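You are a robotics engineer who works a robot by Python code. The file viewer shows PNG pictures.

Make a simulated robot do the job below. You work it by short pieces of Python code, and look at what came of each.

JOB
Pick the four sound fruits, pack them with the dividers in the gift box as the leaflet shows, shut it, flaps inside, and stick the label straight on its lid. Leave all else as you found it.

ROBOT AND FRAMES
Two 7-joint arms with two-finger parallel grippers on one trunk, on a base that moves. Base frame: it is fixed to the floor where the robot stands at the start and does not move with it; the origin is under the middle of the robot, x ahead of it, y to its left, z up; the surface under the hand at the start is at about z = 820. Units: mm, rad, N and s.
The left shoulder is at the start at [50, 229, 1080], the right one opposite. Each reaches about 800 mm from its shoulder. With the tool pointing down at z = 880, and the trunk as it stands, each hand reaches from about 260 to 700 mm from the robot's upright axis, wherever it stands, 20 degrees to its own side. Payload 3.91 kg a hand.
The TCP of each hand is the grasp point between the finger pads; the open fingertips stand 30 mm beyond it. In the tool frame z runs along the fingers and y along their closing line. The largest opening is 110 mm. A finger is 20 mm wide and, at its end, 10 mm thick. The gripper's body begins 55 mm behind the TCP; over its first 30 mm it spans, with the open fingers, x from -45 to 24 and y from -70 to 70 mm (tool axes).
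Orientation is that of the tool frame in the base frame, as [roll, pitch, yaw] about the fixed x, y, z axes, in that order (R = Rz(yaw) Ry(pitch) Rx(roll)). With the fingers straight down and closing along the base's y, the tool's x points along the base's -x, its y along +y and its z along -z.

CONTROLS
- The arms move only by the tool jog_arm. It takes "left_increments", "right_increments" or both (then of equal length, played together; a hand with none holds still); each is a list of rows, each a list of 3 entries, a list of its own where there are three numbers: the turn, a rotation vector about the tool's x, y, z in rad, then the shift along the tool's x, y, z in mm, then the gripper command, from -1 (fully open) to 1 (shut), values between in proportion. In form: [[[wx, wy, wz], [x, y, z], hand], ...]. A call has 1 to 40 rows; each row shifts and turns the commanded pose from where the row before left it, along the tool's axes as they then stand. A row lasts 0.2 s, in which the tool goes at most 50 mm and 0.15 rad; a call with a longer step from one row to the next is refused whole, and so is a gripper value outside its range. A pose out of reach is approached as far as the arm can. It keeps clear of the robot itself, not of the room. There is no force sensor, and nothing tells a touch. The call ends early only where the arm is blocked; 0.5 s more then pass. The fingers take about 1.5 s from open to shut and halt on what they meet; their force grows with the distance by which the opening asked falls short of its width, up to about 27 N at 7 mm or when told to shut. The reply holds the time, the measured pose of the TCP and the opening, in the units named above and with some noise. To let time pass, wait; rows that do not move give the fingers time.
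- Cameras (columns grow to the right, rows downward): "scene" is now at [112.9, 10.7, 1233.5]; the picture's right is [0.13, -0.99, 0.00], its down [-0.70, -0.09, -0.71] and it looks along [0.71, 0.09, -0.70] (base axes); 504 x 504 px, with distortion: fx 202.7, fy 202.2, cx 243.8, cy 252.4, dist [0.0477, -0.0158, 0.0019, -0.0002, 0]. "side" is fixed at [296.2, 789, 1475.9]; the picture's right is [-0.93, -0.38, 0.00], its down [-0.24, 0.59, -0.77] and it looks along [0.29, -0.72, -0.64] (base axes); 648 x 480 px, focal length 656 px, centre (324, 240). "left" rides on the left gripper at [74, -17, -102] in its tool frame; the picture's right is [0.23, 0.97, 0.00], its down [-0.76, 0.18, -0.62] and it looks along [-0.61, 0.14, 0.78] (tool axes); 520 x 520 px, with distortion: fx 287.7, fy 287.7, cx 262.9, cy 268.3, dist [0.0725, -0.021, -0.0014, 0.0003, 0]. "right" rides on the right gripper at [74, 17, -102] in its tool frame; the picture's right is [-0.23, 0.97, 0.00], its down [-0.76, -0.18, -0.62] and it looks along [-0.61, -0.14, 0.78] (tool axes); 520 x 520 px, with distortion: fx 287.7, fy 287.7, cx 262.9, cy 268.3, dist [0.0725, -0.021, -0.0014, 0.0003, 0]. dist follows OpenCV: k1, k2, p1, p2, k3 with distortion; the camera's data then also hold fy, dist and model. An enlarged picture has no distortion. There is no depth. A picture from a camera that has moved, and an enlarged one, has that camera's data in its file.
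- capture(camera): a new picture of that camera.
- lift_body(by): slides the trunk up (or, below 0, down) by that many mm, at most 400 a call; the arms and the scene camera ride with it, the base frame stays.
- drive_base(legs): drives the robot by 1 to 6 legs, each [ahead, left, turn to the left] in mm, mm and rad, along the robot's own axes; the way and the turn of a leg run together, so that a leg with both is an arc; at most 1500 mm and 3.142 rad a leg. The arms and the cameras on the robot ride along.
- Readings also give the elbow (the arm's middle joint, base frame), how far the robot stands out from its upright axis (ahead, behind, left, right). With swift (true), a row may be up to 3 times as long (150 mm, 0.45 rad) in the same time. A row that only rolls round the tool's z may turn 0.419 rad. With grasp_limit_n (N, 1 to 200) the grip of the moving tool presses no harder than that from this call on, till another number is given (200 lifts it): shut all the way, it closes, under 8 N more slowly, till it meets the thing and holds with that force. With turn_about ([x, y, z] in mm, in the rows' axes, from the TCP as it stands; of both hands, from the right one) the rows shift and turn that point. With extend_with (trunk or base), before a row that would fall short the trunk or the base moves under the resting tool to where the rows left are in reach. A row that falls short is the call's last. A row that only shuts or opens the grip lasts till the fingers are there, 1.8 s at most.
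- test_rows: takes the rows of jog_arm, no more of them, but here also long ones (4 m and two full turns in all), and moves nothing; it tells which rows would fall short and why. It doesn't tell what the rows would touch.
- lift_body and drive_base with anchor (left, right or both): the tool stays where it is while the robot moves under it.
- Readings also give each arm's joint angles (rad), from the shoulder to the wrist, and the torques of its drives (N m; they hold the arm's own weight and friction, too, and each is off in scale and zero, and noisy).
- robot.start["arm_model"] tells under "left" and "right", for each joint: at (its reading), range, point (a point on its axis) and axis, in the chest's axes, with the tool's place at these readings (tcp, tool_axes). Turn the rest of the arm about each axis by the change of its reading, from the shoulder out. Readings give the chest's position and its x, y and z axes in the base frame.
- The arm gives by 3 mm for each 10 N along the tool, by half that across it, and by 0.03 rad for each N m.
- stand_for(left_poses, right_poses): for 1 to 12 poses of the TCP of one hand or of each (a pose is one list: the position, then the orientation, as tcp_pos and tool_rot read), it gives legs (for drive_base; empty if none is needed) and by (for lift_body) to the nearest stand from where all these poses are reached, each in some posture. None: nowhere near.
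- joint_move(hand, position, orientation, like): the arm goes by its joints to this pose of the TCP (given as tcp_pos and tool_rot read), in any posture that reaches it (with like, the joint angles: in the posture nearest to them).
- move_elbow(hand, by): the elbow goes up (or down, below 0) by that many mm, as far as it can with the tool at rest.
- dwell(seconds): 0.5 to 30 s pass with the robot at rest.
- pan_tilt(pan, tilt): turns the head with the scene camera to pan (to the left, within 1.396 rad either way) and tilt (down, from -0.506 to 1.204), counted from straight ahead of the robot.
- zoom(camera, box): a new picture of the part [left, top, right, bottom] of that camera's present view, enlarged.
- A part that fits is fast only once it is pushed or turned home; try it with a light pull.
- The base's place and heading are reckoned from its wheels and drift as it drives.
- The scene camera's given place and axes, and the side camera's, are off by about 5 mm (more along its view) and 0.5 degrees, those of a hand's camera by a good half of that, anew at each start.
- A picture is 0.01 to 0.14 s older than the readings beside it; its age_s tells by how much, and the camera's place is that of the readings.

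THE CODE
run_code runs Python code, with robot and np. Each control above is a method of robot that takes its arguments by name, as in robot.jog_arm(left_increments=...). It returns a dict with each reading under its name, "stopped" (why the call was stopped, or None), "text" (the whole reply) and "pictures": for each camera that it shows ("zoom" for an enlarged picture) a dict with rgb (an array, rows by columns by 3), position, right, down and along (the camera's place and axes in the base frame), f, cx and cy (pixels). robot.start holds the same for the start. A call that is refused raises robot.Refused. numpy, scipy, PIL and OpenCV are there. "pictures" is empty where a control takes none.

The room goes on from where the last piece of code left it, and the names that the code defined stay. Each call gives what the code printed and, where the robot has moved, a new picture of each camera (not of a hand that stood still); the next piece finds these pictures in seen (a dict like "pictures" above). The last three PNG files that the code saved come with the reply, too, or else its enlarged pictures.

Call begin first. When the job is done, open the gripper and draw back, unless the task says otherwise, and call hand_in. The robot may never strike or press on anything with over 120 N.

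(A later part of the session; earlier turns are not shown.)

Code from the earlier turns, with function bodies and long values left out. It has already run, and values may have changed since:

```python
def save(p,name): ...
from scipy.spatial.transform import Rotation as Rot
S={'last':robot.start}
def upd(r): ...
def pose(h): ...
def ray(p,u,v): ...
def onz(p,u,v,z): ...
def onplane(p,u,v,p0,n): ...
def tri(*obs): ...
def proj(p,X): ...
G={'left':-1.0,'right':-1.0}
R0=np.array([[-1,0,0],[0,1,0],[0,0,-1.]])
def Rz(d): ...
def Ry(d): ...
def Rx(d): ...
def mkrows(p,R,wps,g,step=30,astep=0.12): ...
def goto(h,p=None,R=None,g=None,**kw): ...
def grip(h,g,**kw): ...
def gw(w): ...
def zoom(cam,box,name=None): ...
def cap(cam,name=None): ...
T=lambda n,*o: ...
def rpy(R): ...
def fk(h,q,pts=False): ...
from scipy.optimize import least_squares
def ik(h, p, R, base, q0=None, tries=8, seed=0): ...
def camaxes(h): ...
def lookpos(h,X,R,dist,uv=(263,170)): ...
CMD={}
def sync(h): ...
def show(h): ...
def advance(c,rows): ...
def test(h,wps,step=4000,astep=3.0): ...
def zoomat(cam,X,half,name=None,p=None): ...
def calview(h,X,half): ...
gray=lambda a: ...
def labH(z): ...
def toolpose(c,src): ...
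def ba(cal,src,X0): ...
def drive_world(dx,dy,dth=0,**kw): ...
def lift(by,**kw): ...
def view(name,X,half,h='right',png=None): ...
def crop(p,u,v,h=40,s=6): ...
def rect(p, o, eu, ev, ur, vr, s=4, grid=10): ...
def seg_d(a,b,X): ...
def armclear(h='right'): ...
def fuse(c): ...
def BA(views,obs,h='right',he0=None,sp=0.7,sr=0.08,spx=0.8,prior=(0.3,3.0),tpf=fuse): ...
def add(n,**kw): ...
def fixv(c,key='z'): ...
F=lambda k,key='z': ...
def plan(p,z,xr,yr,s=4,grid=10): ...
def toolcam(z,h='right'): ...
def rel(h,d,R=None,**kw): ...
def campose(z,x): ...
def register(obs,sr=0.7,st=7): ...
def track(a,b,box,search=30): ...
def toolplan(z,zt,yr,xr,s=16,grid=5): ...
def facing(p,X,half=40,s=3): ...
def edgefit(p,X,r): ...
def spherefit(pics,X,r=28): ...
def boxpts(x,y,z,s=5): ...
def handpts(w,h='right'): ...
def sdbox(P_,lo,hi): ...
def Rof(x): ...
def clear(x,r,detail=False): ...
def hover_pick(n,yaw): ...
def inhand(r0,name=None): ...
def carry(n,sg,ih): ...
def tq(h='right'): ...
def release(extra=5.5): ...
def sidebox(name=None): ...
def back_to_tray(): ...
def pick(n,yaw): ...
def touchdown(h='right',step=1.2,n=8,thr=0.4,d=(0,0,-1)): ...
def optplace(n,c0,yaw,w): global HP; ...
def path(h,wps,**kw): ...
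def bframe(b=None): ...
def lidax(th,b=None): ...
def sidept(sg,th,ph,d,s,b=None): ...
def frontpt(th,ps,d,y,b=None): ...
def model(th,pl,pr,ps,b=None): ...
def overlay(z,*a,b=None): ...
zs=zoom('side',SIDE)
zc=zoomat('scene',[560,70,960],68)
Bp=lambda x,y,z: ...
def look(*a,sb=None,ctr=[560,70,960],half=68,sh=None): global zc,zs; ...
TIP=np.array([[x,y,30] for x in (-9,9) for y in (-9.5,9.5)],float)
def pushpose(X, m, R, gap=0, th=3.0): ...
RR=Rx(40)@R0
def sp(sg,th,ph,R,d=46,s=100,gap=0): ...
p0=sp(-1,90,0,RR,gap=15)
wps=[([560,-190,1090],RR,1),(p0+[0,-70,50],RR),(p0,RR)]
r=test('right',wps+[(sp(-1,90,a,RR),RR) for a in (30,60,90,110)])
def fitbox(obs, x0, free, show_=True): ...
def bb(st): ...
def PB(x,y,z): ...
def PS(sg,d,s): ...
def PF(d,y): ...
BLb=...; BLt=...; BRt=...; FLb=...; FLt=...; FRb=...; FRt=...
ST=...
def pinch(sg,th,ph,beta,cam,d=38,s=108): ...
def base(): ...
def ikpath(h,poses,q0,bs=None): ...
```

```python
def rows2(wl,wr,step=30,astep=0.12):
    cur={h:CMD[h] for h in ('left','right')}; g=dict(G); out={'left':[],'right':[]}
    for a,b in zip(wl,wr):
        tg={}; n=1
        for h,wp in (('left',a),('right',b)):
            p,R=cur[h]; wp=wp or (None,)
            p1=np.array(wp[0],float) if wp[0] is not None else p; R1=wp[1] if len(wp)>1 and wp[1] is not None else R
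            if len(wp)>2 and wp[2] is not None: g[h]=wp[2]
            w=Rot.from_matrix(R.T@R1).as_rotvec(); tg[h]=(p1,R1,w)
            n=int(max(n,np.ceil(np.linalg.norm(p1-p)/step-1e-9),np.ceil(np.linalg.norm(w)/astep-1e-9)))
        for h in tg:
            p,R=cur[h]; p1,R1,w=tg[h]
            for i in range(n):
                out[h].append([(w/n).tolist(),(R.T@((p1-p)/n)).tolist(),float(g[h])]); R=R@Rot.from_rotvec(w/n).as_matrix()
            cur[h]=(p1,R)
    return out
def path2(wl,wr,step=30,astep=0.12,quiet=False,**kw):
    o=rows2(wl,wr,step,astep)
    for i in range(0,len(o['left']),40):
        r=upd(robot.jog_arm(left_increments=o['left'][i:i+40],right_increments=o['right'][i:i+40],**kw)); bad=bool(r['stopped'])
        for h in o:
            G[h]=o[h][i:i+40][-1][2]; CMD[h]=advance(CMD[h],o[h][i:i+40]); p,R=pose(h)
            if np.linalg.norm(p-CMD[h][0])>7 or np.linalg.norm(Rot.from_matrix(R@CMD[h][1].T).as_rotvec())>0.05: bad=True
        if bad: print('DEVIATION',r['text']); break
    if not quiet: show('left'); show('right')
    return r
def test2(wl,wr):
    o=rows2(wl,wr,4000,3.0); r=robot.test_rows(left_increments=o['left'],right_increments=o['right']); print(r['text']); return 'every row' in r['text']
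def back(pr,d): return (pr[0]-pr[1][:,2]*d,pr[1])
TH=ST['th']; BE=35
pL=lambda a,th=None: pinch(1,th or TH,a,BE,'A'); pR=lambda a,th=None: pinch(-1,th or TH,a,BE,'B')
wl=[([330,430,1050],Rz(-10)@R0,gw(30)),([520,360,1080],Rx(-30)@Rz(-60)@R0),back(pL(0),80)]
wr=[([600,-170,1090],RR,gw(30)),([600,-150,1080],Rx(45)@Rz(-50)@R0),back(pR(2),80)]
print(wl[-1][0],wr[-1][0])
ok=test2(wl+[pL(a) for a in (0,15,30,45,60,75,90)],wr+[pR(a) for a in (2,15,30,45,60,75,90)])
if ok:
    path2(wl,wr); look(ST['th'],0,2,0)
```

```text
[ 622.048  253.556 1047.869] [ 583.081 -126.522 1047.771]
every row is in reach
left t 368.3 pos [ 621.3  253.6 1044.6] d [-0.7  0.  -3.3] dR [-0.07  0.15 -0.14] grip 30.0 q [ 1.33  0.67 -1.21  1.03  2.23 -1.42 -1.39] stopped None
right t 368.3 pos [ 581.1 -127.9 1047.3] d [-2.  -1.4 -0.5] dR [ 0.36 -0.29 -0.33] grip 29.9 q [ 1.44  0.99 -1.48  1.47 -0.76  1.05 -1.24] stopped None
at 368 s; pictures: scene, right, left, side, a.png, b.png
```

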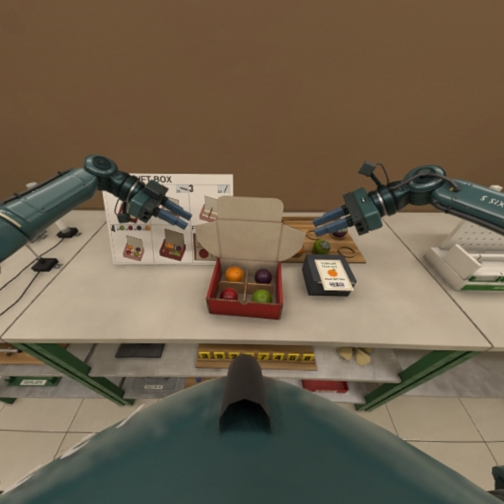

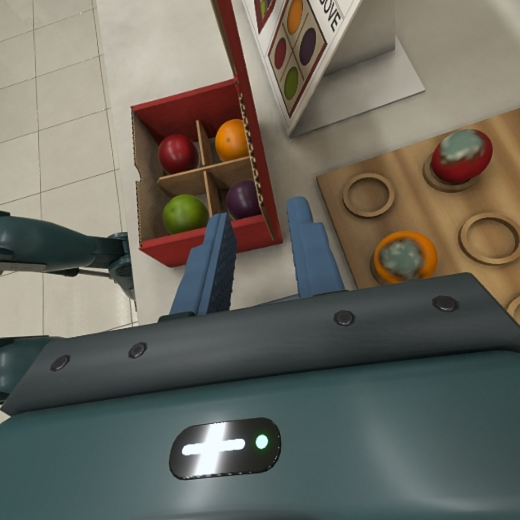

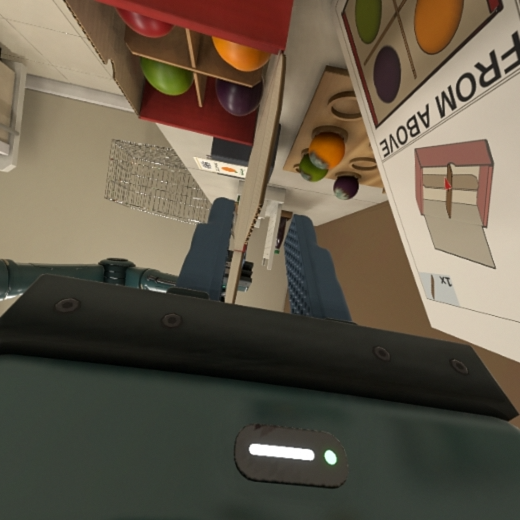

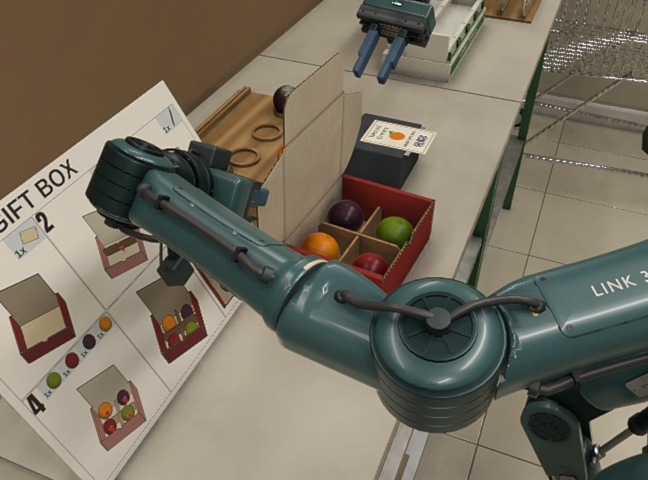

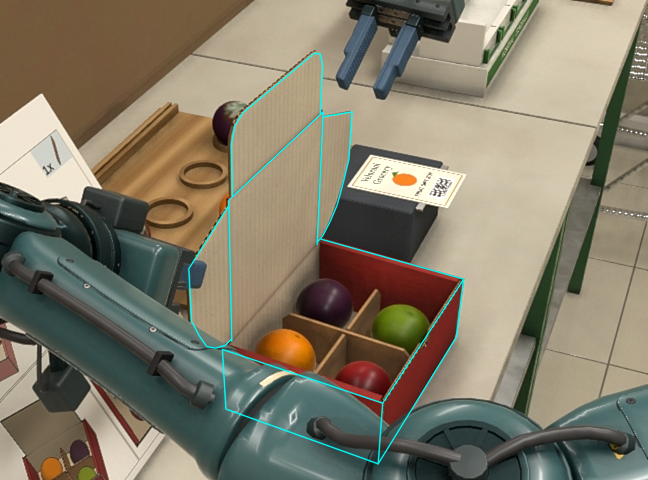

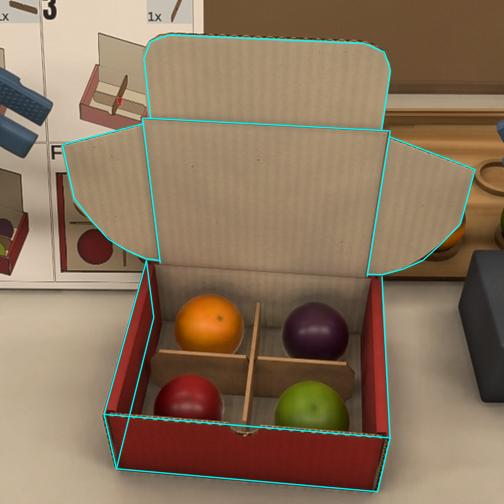

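```python
CMD['left']=(CMD['left'][0]+[-0.8,-0.5,-2.6],CMD['left'][1]); CMD['right']=(CMD['right'][0]+[-1.7,-1.3,-0.9],CMD['right'][1])
pL=lambda a,th=None: pinch(1,th or TH,a,BE,'A',d=44,s=108); pR=lambda a,th=None: pinch(-1,th or TH,a,BE,'B',d=44,s=108)
path2([pL(0.5)],[pR(2)],step=10)
l=cap('left'); r_=cap('right')
save(np.hstack([rect(toolcam(l,'left'),[0,0,0],[0,1,0],[1,0,0],(-40,40),(-30,60),5),rect(toolcam(r_),[0,0,-5],[0,1,0],[1,0,0],(-40,40),(-30,60),5)]),'c.png')
look()
```

```text
left t 370.3 pos [ 617.9  193.  1002. ] d [ 0.5 -1.2  0. ] dR [0.17 0.15 0.18] grip 30.0 q [ 1.25  0.59 -1.21  1.1   2.17 -1.28 -1.34] stopped None
right t 370.3 pos [ 592.7  -69.  1003.3] d [ 0.8 -1.4  1.3] dR [ 0.35 -0.42 -0.35] grip 29.9 q [ 1.37  0.86 -1.5   1.45 -0.82  0.91 -1.21] stopped None
at 370 s; pictures: scene, right, left, side, c.png, a.png, b.png
```

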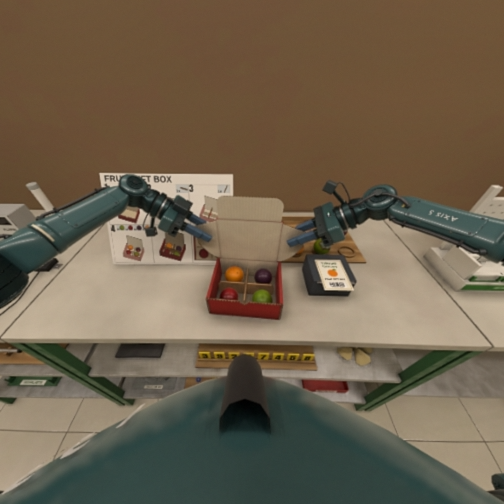

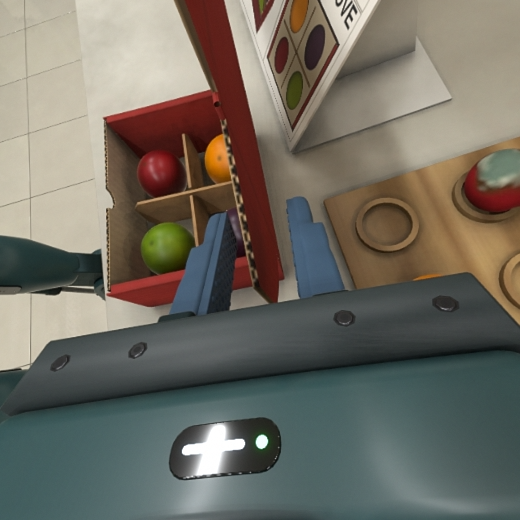

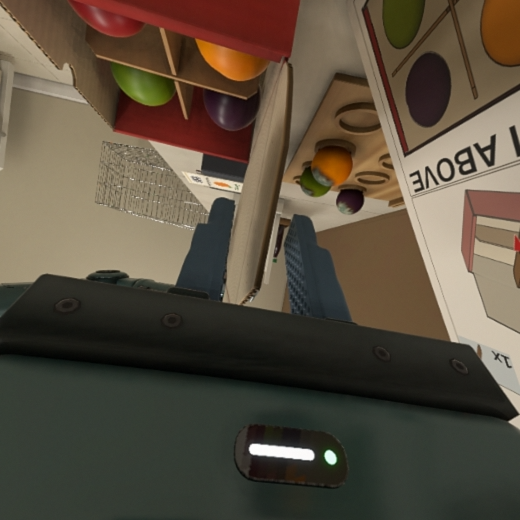

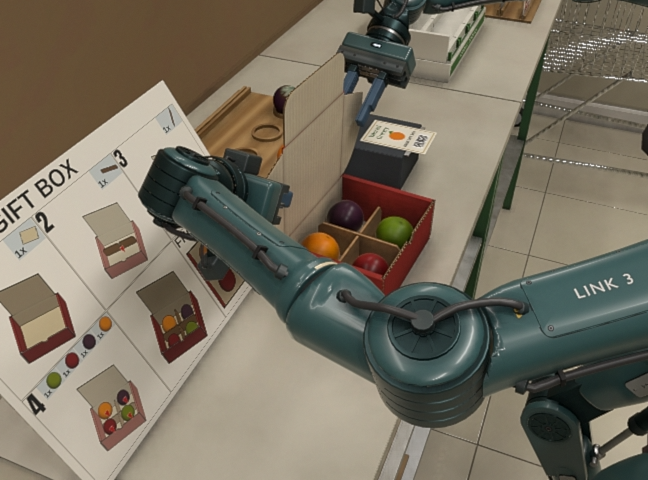

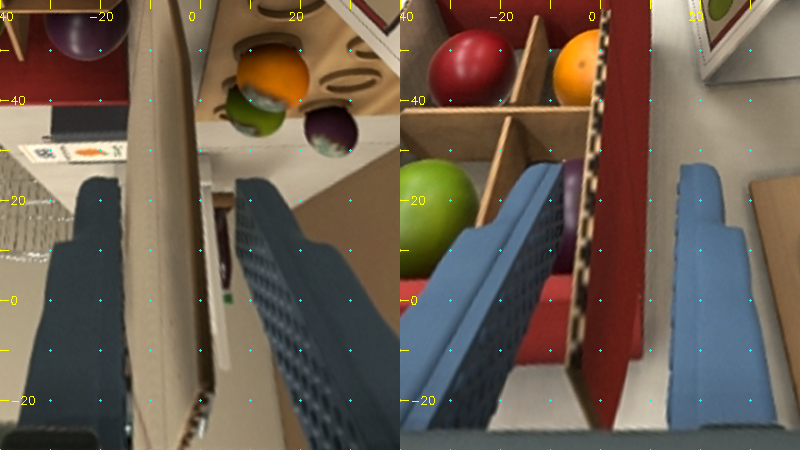

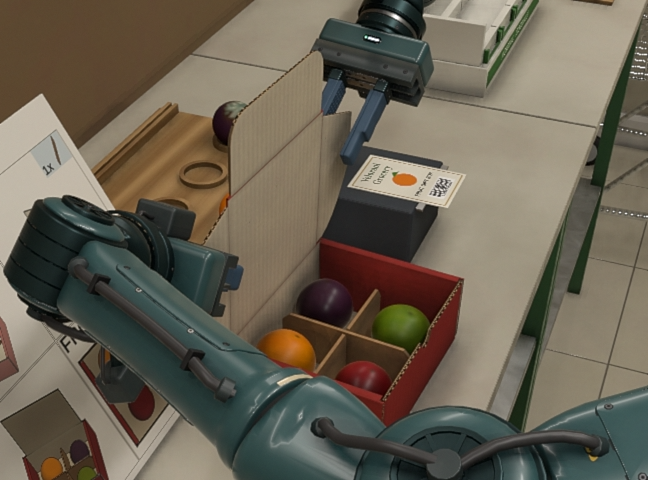

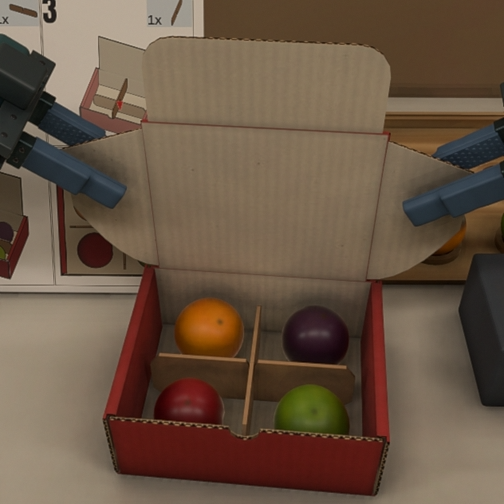

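```python
def grip2(gl,gr,**kw):
    r=upd(robot.jog_arm(left_increments=[[[0,0,0],[0,0,0],float(gl)]],right_increments=[[[0,0,0],[0,0,0],float(gr)]],**kw)); G['left']=gl; G['right']=gr
    print('grip',r['left_grip_width'],r['right_grip_width']); return r
grip2(1,1,grasp_limit_n=16); print(tq('left'),tq('right'))
An=[6,12,18,24,30,35,40,45,50]
path2([pL(a) for a in An],[pR(a) for a in An],astep=0.06); print(tq('left'),tq('right'))
look(TH,50,50,0)
```

```text
grip 2.7 2.5
[14.09 -0.41  5.99  0.08  0.7   0.32  0.13] [13.24  0.58  7.15  1.01  0.61 -0.34 -0.05]
left t 376.2 pos [ 583.3  183.2 1001.8] d [0.9 0.4 0.7] dR [-0.21  0.11 -0.09] grip 2.7 q [ 1.31  0.91 -1.5   1.91  1.03 -0.56  0.41] stopped None
right t 376.2 pos [ 562.9  -48.9 1002.9] d [2.2 1.1 1.8] dR [ 0.49 -0.23  0.3 ] grip 2.5 q [ 1.42  0.97 -1.66  2.08 -2.51  0.65  0.94] stopped None
[10.2   0.93  6.97 -1.09 -0.43  0.42  0.22] [11.39  2.66  6.52 -0.01 -0.38  0.15  0.04]
at 376 s; pictures: scene, right, left, side, a.png, b.png
```

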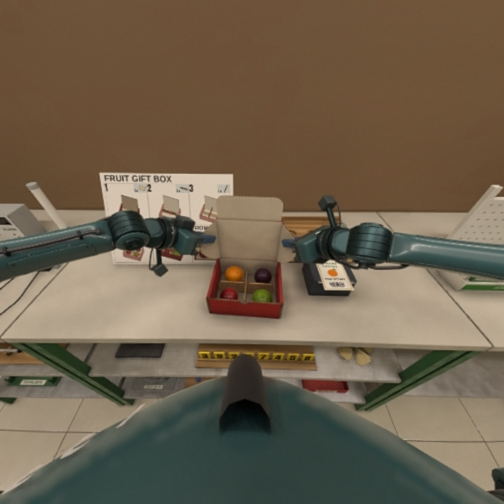

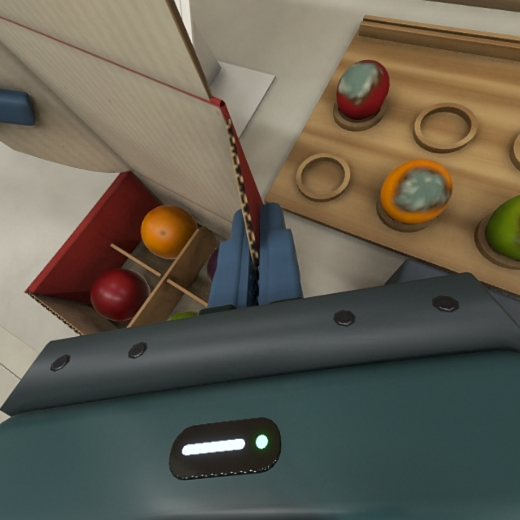

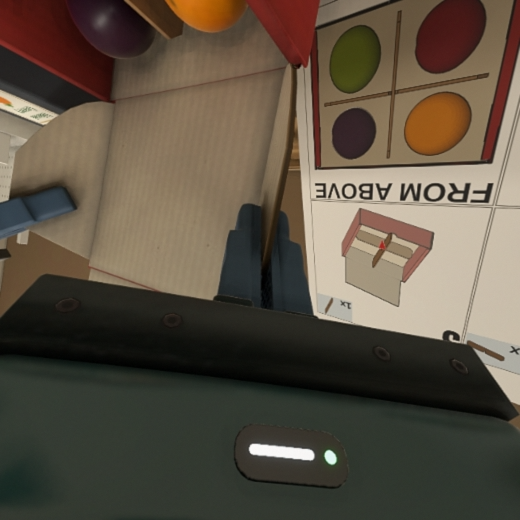

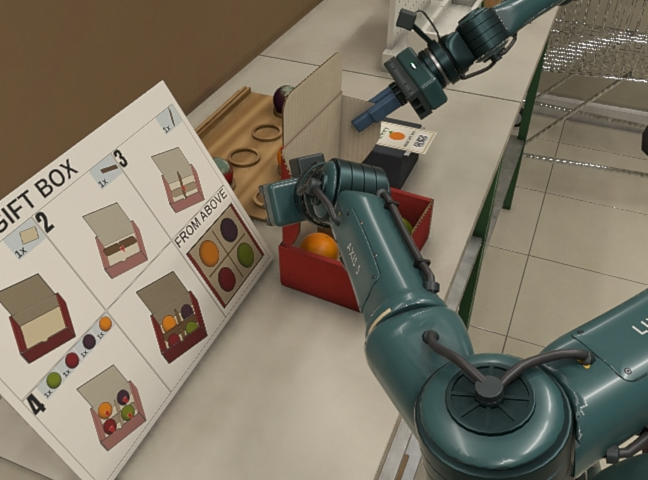

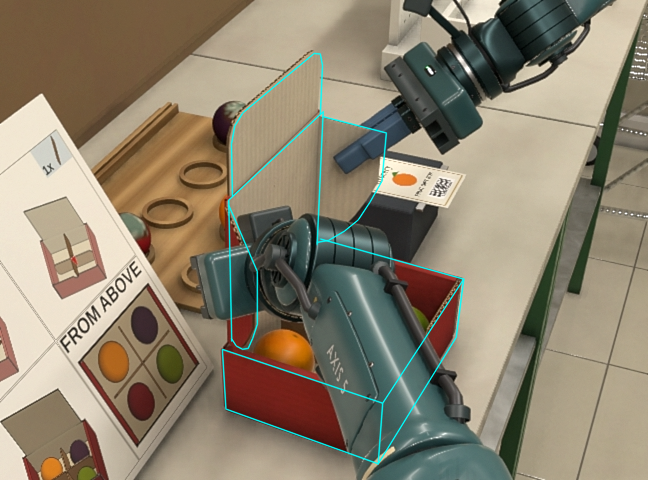

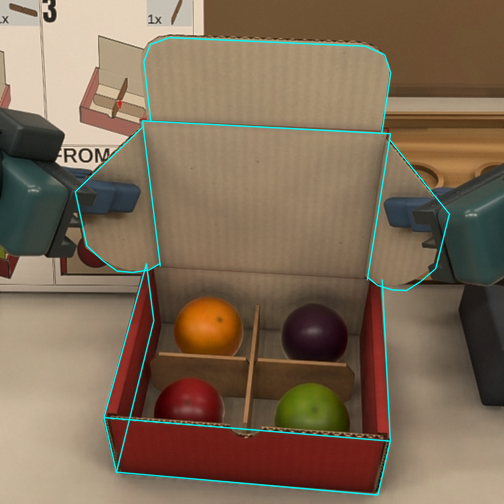

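```python
An=[55,60,65,70,75,80,85,90]
if test2([pL(a) for a in An],[pR(a) for a in An]):
    path2([pL(a) for a in An],[pR(a) for a in An],astep=0.06); print(tq('left'),tq('right'))
    look(TH,90,90,0); save(overlay(zc,TH,90,90,0),'c.png')
    for w in (20,40,60,85): grip2(gw(w),gw(w))
    upd(robot.dwell(seconds=1)); look(TH,60,60,0)
```

```text
every row is in reach
left t 379.6 pos [ 567.8  155.4 1002.6] d [-0.8 -0.7  1.8] dR [-0.11  0.03 -0.57] grip 2.7 q [ 1.13  0.6  -1.35  2.05  0.28 -1.41  1.3 ] stopped None
right t 379.6 pos [ 551.5  -19.4 1003.3] d [-0.6  1.8  2.5] dR [ 0.43 -0.31  0.57] grip 2.7 q [ 1.29  0.58 -1.54  2.09 -2.83  1.59  1.59] stopped None
[10.47  2.05  6.9  -1.17 -1.34 -1.32  0.23] [12.23  3.5   7.2   0.44 -0.91  1.33  0.14]
grip 19.9 19.8
grip 40.2 40.1
grip 60.0 60.1
grip 85.0 85.0
at 384 s; pictures: scene, right, left, side, c.png, a.png, b.png
```

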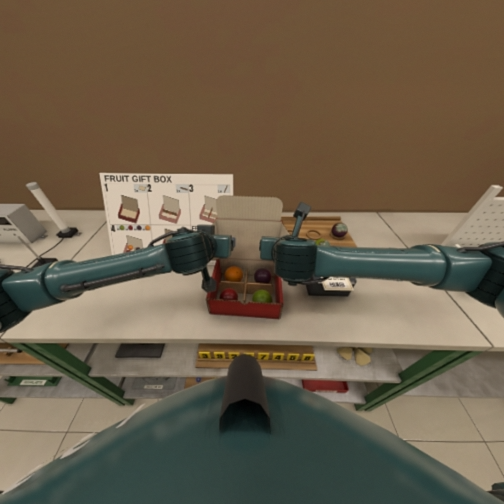

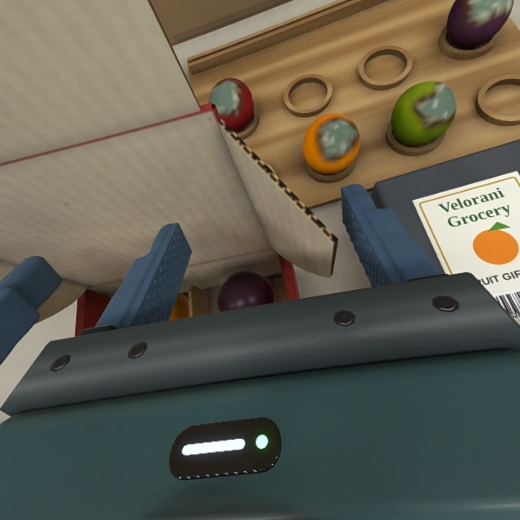

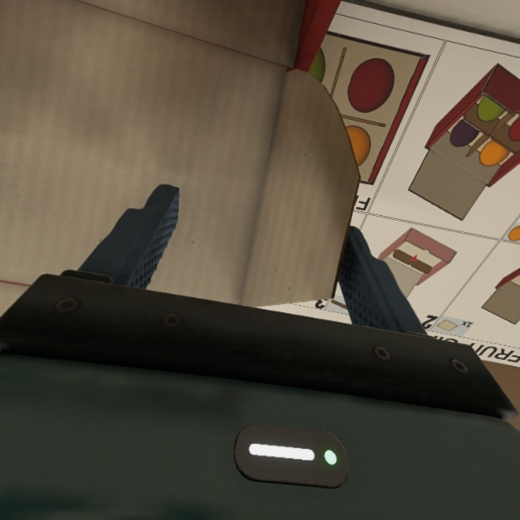

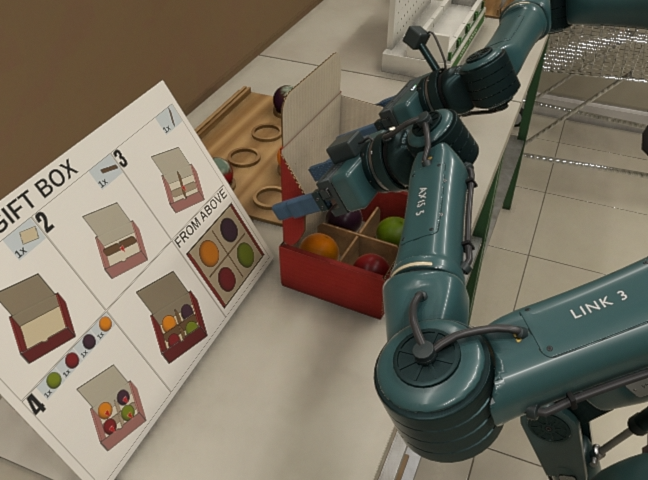

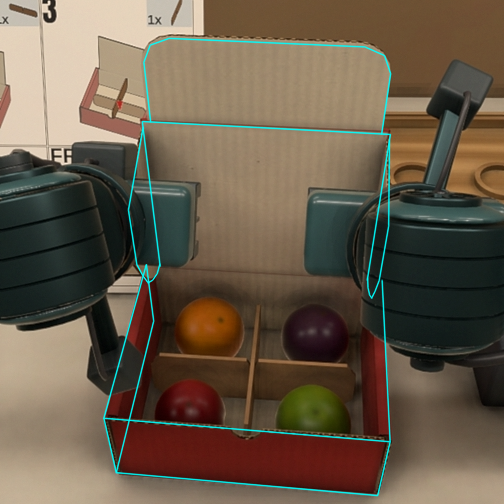

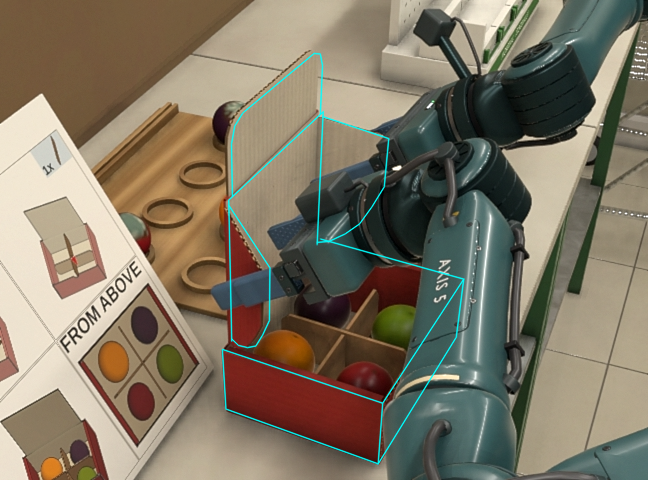

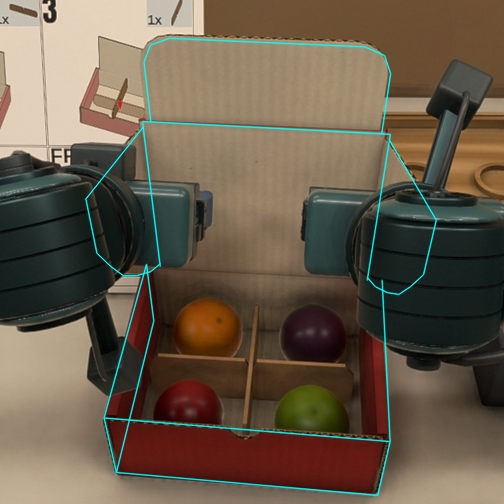

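```python
view('S1',sidept(-1,TH,70,40,120)[0],120); rp=F('S1','full')
ST=fitbox([(zc,FLt,(105,419)),(zc,FRt,(389,439)),(zc,FLb,(118,473)),(zc,FRb,(377,494)),(zs,FRt,(464,279)),(zs,BLb,(224,410)),(zs,BLt,(222,347)),(zs,FLb,(378,464)),(zs,BRt,(320,238)),(zc,PS(1,0,149),(141,121)),(zc,PS(-1,0,149),(389,134)),(zs,PS(-1,63.5,121),(388,136)),(rp,PS(-1,63.5,121),(332,238)),(rp,PS(-1,63.5,68),(331,275)),(rp,PS(-1,0,149),(214,110)),(zs,PS(-1,0,149),(320,114))],dict(ST,pl=60,pr=60),['x','y','yaw','th','pr'])
BX=bb(ST); TH=ST['th']
def qL(th,ph=92,be=72): return pinch(1,th,ph,be,'A',d=38,s=128)
def qR(th,ph=92,be=72): return pinch(-1,th,ph,be,'B',d=38,s=128)
ths=[TH,80,70,60,50,40,30]
test2([qL(TH,90,50)]+[qL(t) for t in ths],[qR(TH,90,50)]+[qR(t) for t in ths])
print(ikpath('left',[qL(TH,90,50)]+[qL(t) for t in ths],S['last']['left_joint angles']).round(2))
print(ikpath('right',[qR(TH,90,50)]+[qR(t) for t in ths],S['last']['right_joint angles']).round(2))
```

```text
{'x': 607.6, 'y': 64.8, 'yaw': -4.6, 'th': 89.1, 'pl': 60.0, 'pr': 55.4, 'ps': 0.0} res [-2. -0.  1.  0. -2. -0.  0. -1. -2. -1.  1.  0. -0.  3.  1. -0. -2.  1. -1. -1. -2. -3. -4. -1.  5.  6.  1.  3.  1. -1. -1. -3.]
every row is in reach
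[[ 1.23  0.53 -1.24  1.92  0.68 -1.54  1.16  0.  ]
 [ 1.32  0.42 -1.19  1.65  1.06 -1.7   1.04  0.  ]
 [ 1.27  0.5  -1.22  1.86  0.91 -1.65  1.16  0.  ]
 [ 1.2   0.56 -1.28  2.04  0.69 -1.6   1.27  0.  ]
 [ 1.12  0.61 -1.36  2.17  0.41 -1.57  1.38  0.  ]
 [ 1.04  0.64 -1.47  2.23  0.09 -1.54  1.48  0.  ]
 [ 0.95  0.65 -1.59  2.22 -0.25 -1.51  1.59  0.  ]
 [ 0.86  0.64 -1.69  2.15 -0.57 -1.49  1.7   0.  ]]
[[ 1.33  0.54 -1.36  1.97 -2.44  1.62  1.4   0.  ]
 [ 1.36  0.47 -1.25  1.71 -2.05  1.72  1.25  0.  ]
 [ 1.35  0.52 -1.33  1.9  -2.2   1.68  1.39  0.  ]
 [ 1.34  0.55 -1.44  2.07 -2.41  1.67  1.55  0.  ]
 [ 1.37  0.55 -1.63  2.18 -2.64  1.67  1.73  0.  ]
 [ 1.48  0.49 -1.93  2.23 -2.83  1.7   1.99  0.  ]
 [ 1.72  0.19 -2.37  2.21 -2.83  1.75  2.48  0.  ]
 [ 1.68 -0.02 -2.54  2.12 -2.83  1.9   2.71  5.2 ]]
at 384 s; pictures: scene, side, 613_zoom.png
```

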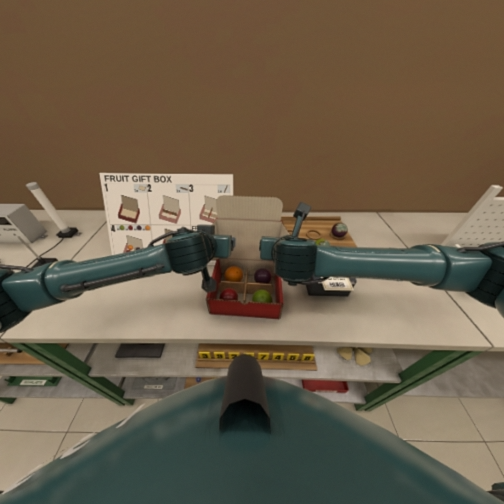

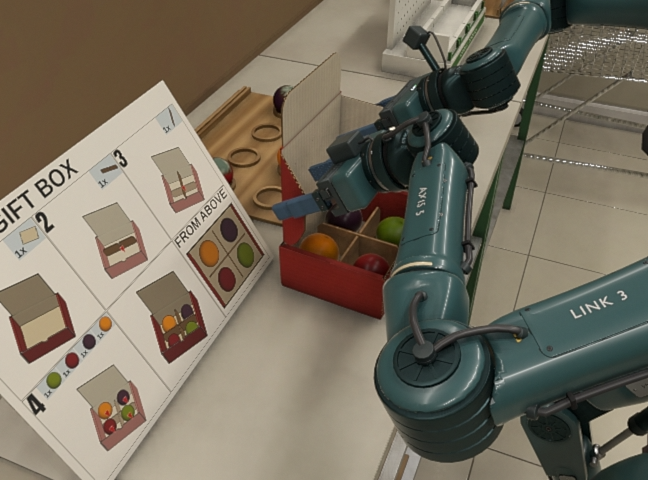

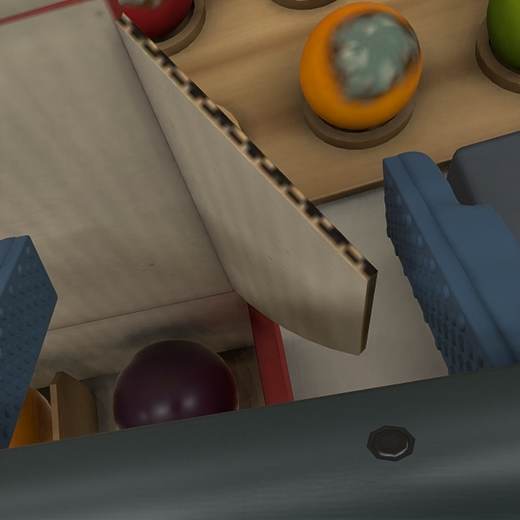

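```python
def qL(th,ph=92,be=72): return pinch(1,th,ph,be,'A',d=38,s=128)
def qR(th,ph=92,be=83): return pinch(-1,th,ph,be,'B',d=38,s=128)
ths=[80,70,60,50,40,30]
print(ikpath('right',[qR(TH,90,50),qR(TH)]+[qR(t) for t in ths],S['last']['right_joint angles']).round(2)[-3:])
mid=lambda sg,c: pinch(sg,TH,90,52,c,d=43,s=120)
if test2([mid(1,'A'),qL(TH,90)]+[qL(t) for t in ths],[mid(-1,'B'),qR(TH,90)]+[qR(t) for t in ths]):
    path2([mid(1,'A'),qL(TH,90)],[mid(-1,'B'),qR(TH,90)],astep=0.06,step=10)
    look(TH,56,56,0); save(overlay(zc,TH,56,56,0),'c.png')
    for w in (65,45,28,14): grip2(gw(w),gw(w))
    look(TH,80,80,0)
```

```text
[[ 1.33  0.55 -1.66  2.2  -2.67  1.67  1.76  0.  ]
 [ 1.51  0.45 -2.03  2.23 -2.83  1.68  2.09  0.  ]
 [ 1.7   0.14 -2.43  2.18 -2.83  1.74  2.56  0.  ]]
every row is in reach
left t 388.1 pos [ 575.6  155.8 1022.7] d [ 0.6 -1.   1.3] dR [-0.08  0.14  0.21] grip 85.0 q [ 1.31  0.42 -1.17  1.65  1.06 -1.7   1.  ] stopped None
right t 388.1 pos [ 560.   -21.  1024.2] d [-0.6 -0.3  2.8] dR [ 0.09 -0.04 -0.12] grip 85.0 q [ 1.4   0.44 -1.25  1.57 -1.86  1.76  1.14] stopped None
grip 65.0 65.3
grip 46.9 47.3
grip 29.5 29.5
grip 14.2 13.9
at 393 s; pictures: scene, right, left, side, c.png, a.png, b.png
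```

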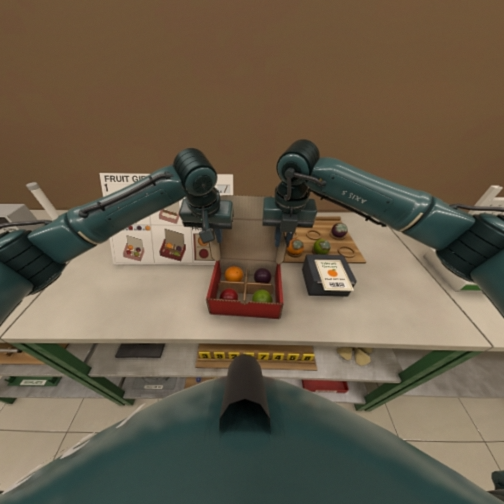

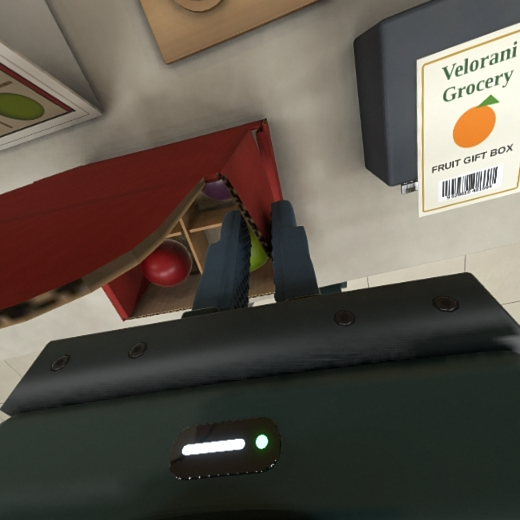

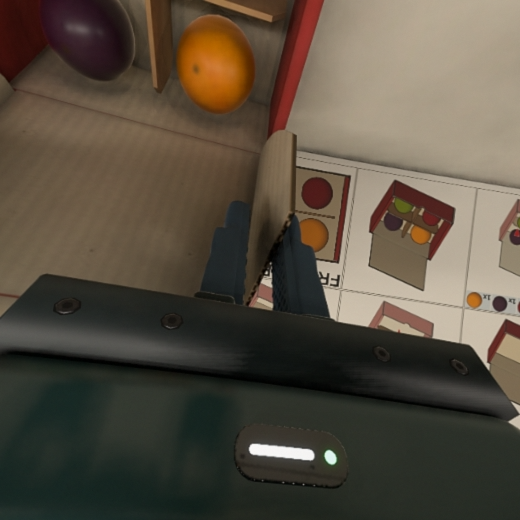

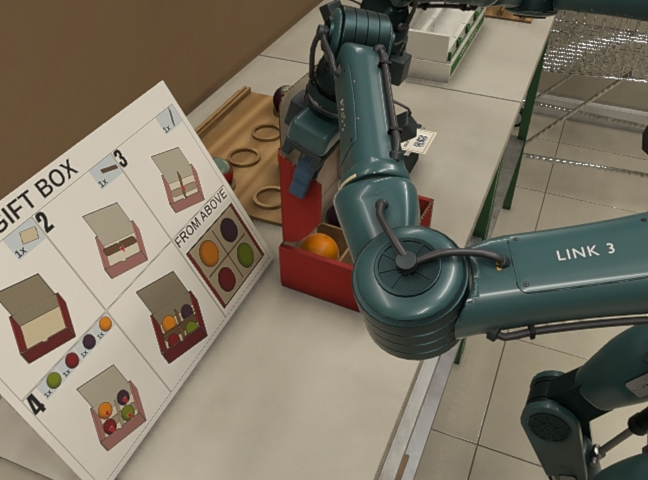

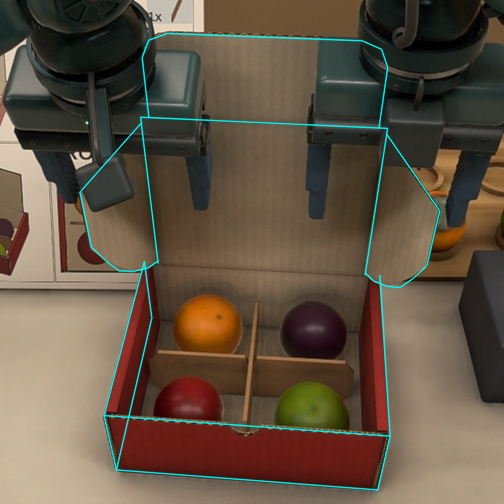

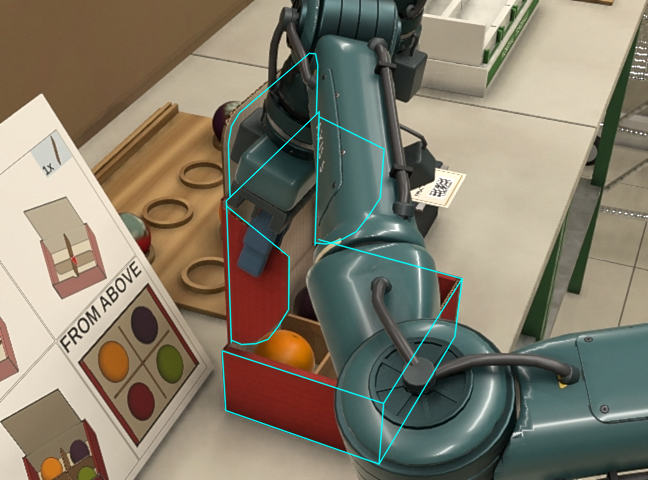

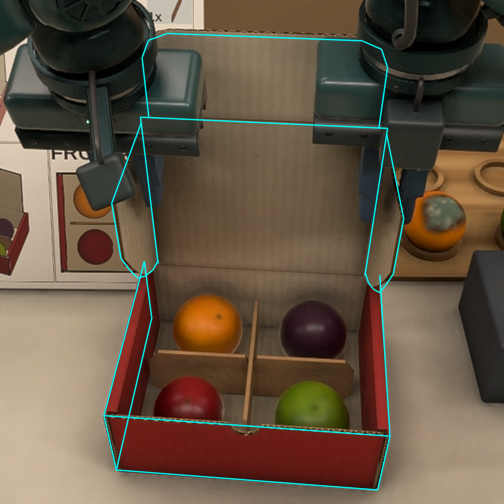

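```python
grip2(1,1,grasp_limit_n=20)
PH=93
path2([qL(TH,PH)],[qR(TH,PH)],astep=0.03)
ths=[86,83,80,77,74,71,68]
path2([qL(t,PH) for t in ths],[qR(t,PH) for t in ths],step=8,astep=0.06); print(tq('left'),tq('right'))
look(68,PH,PH,0)
save(np.hstack([zoomat('left',sidept(1,68,PH,30,10)[0],70)['rgb'],zoomat('right',sidept(-1,68,PH,30,10)[0],70)['rgb']]),'c.png')
```

```text
grip 2.4 2.4
left t 395.2 pos [ 574.6  153.4 1023.8] d [-0.2 -1.4  2.4] dR [-0.15  0.08 -0.65] grip 2.4 q [ 1.31  0.4  -1.17  1.64  1.05 -1.71  1.04] stopped None
right t 395.2 pos [ 559.5  -18.2 1023.9] d [-1.3  0.5  2.5] dR [ 0.12 -0.29  0.43] grip 2.4 q [ 1.4   0.43 -1.25  1.57 -1.87  1.76  1.19] stopped None
left t 396.9 pos [ 531.4  156.6 1000.1] d [-0.3 -1.7  1.7] dR [ 0.22  0.08 -0.27] grip 2.4 q [ 1.19  0.56 -1.29  2.06  0.64 -1.61  1.31] stopped None
right t 396.9 pos [ 516.3  -13.7 1001.8] d [-1.4  1.5  3.4] dR [ 0.03 -0.2   0.38] grip 2.4 q [ 1.34  0.55 -1.38  2.01 -2.23  1.67  1.5 ] stopped None
[10.69  0.58  6.24 -0.9  -0.79 -0.44  0.24] [11.96  1.27  6.38  0.77 -0.51  0.6   0.17]
at 397 s; pictures: scene, right, left, side, a.png, b.png, c.png
```

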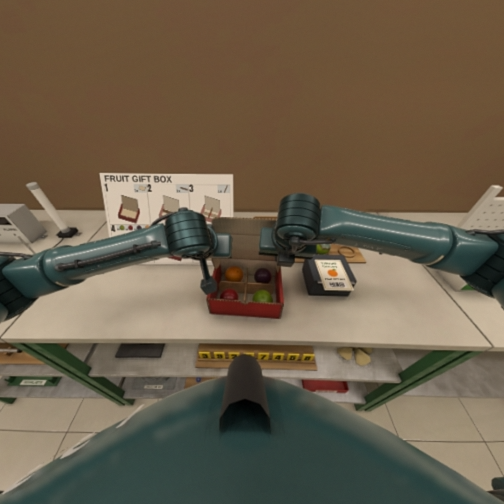

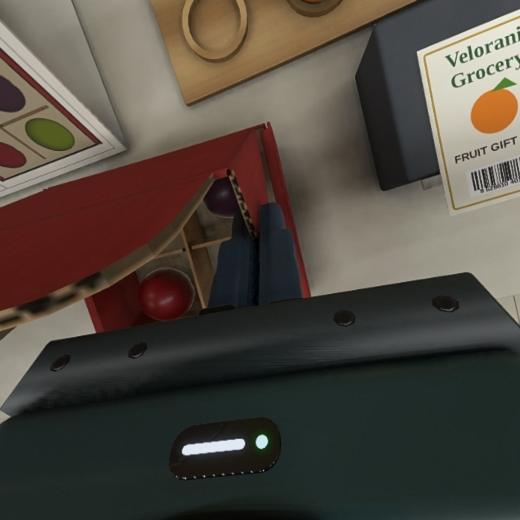

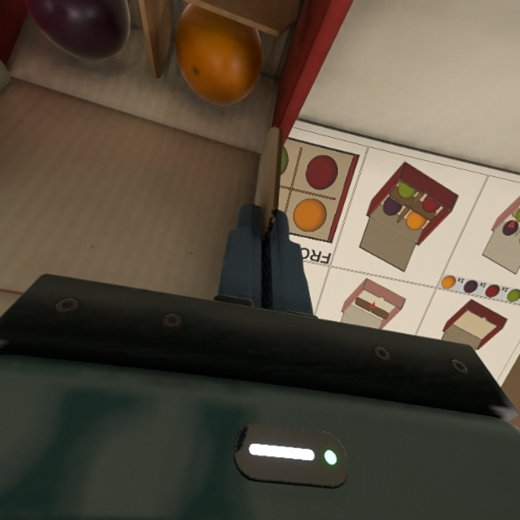

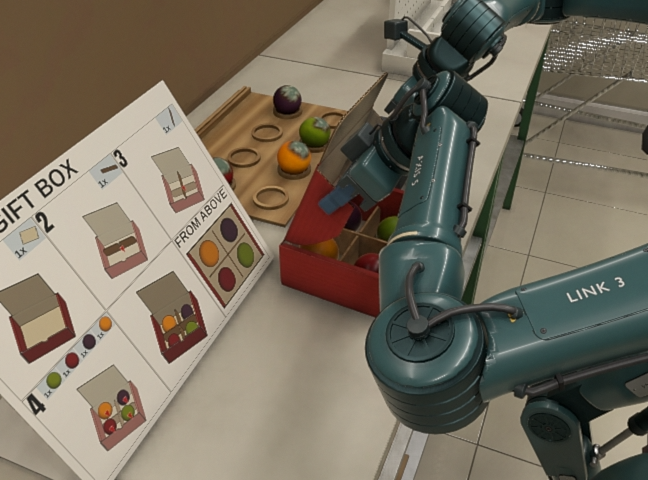

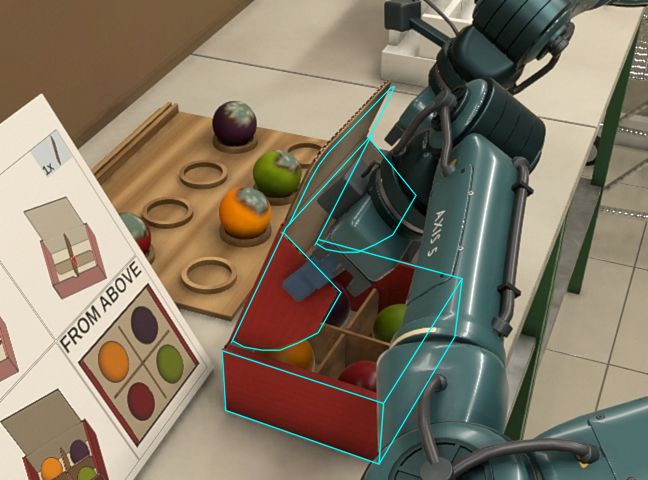

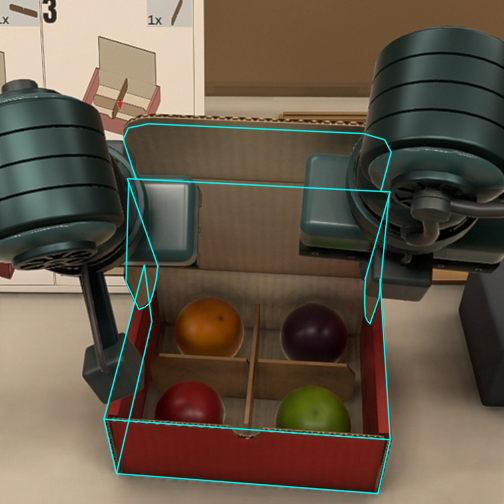

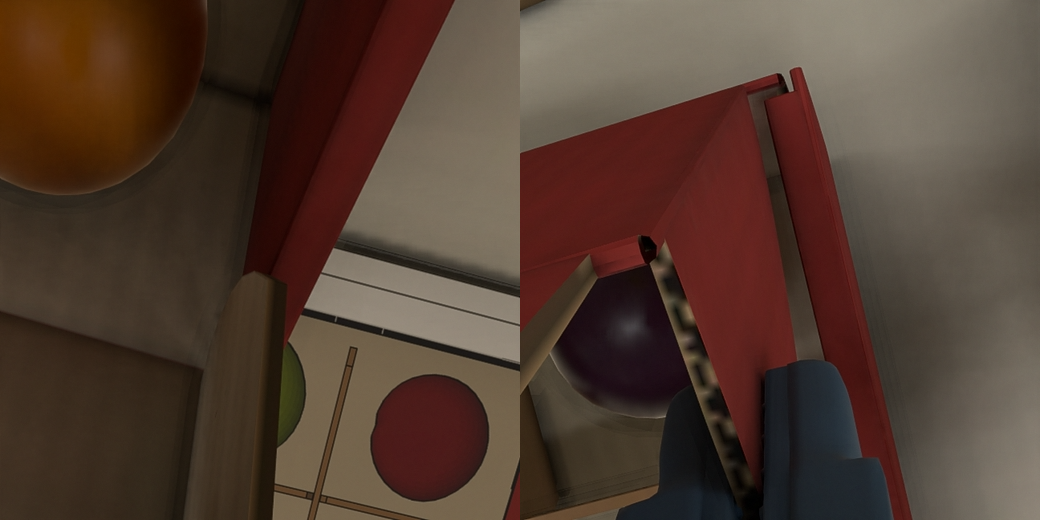

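```python
ths=list(np.linspace(65,45,8))
path2([qL(t,PH) for t in ths],[qR(t,PH) for t in ths],step=8,astep=0.06); print(tq('left'),tq('right'))
look(45,PH,PH,0)
save(np.hstack([zoomat('left',sidept(1,45,PH,50,50)[0],90)['rgb'],zoomat('right',sidept(-1,45,PH,30,30)[0],70)['rgb']]),'c.png')
```

```text
left t 399.1 pos [497.5 159.2 960.3] d [-0.1 -1.8  2.7] dR [ 0.36  0.15 -0.17] grip 2.4 q [ 1.    0.63 -1.53  2.23 -0.07 -1.54  1.54] stopped None
right t 399.1 pos [483.1 -11.3 959.6] d [-0.5  1.1  2. ] dR [ 0.04 -0.12  0.19] grip 2.4 q [ 1.3   0.54 -1.72  2.23 -2.82  1.71  1.83] stopped None
[ 8.14 -0.29  5.31  1.03 -0.59 -0.55  0.26] [11.19  1.71  6.42  1.51 -1.09  0.73  0.16]
at 399 s; pictures: scene, right, left, side, a.png, b.png, c.png
```

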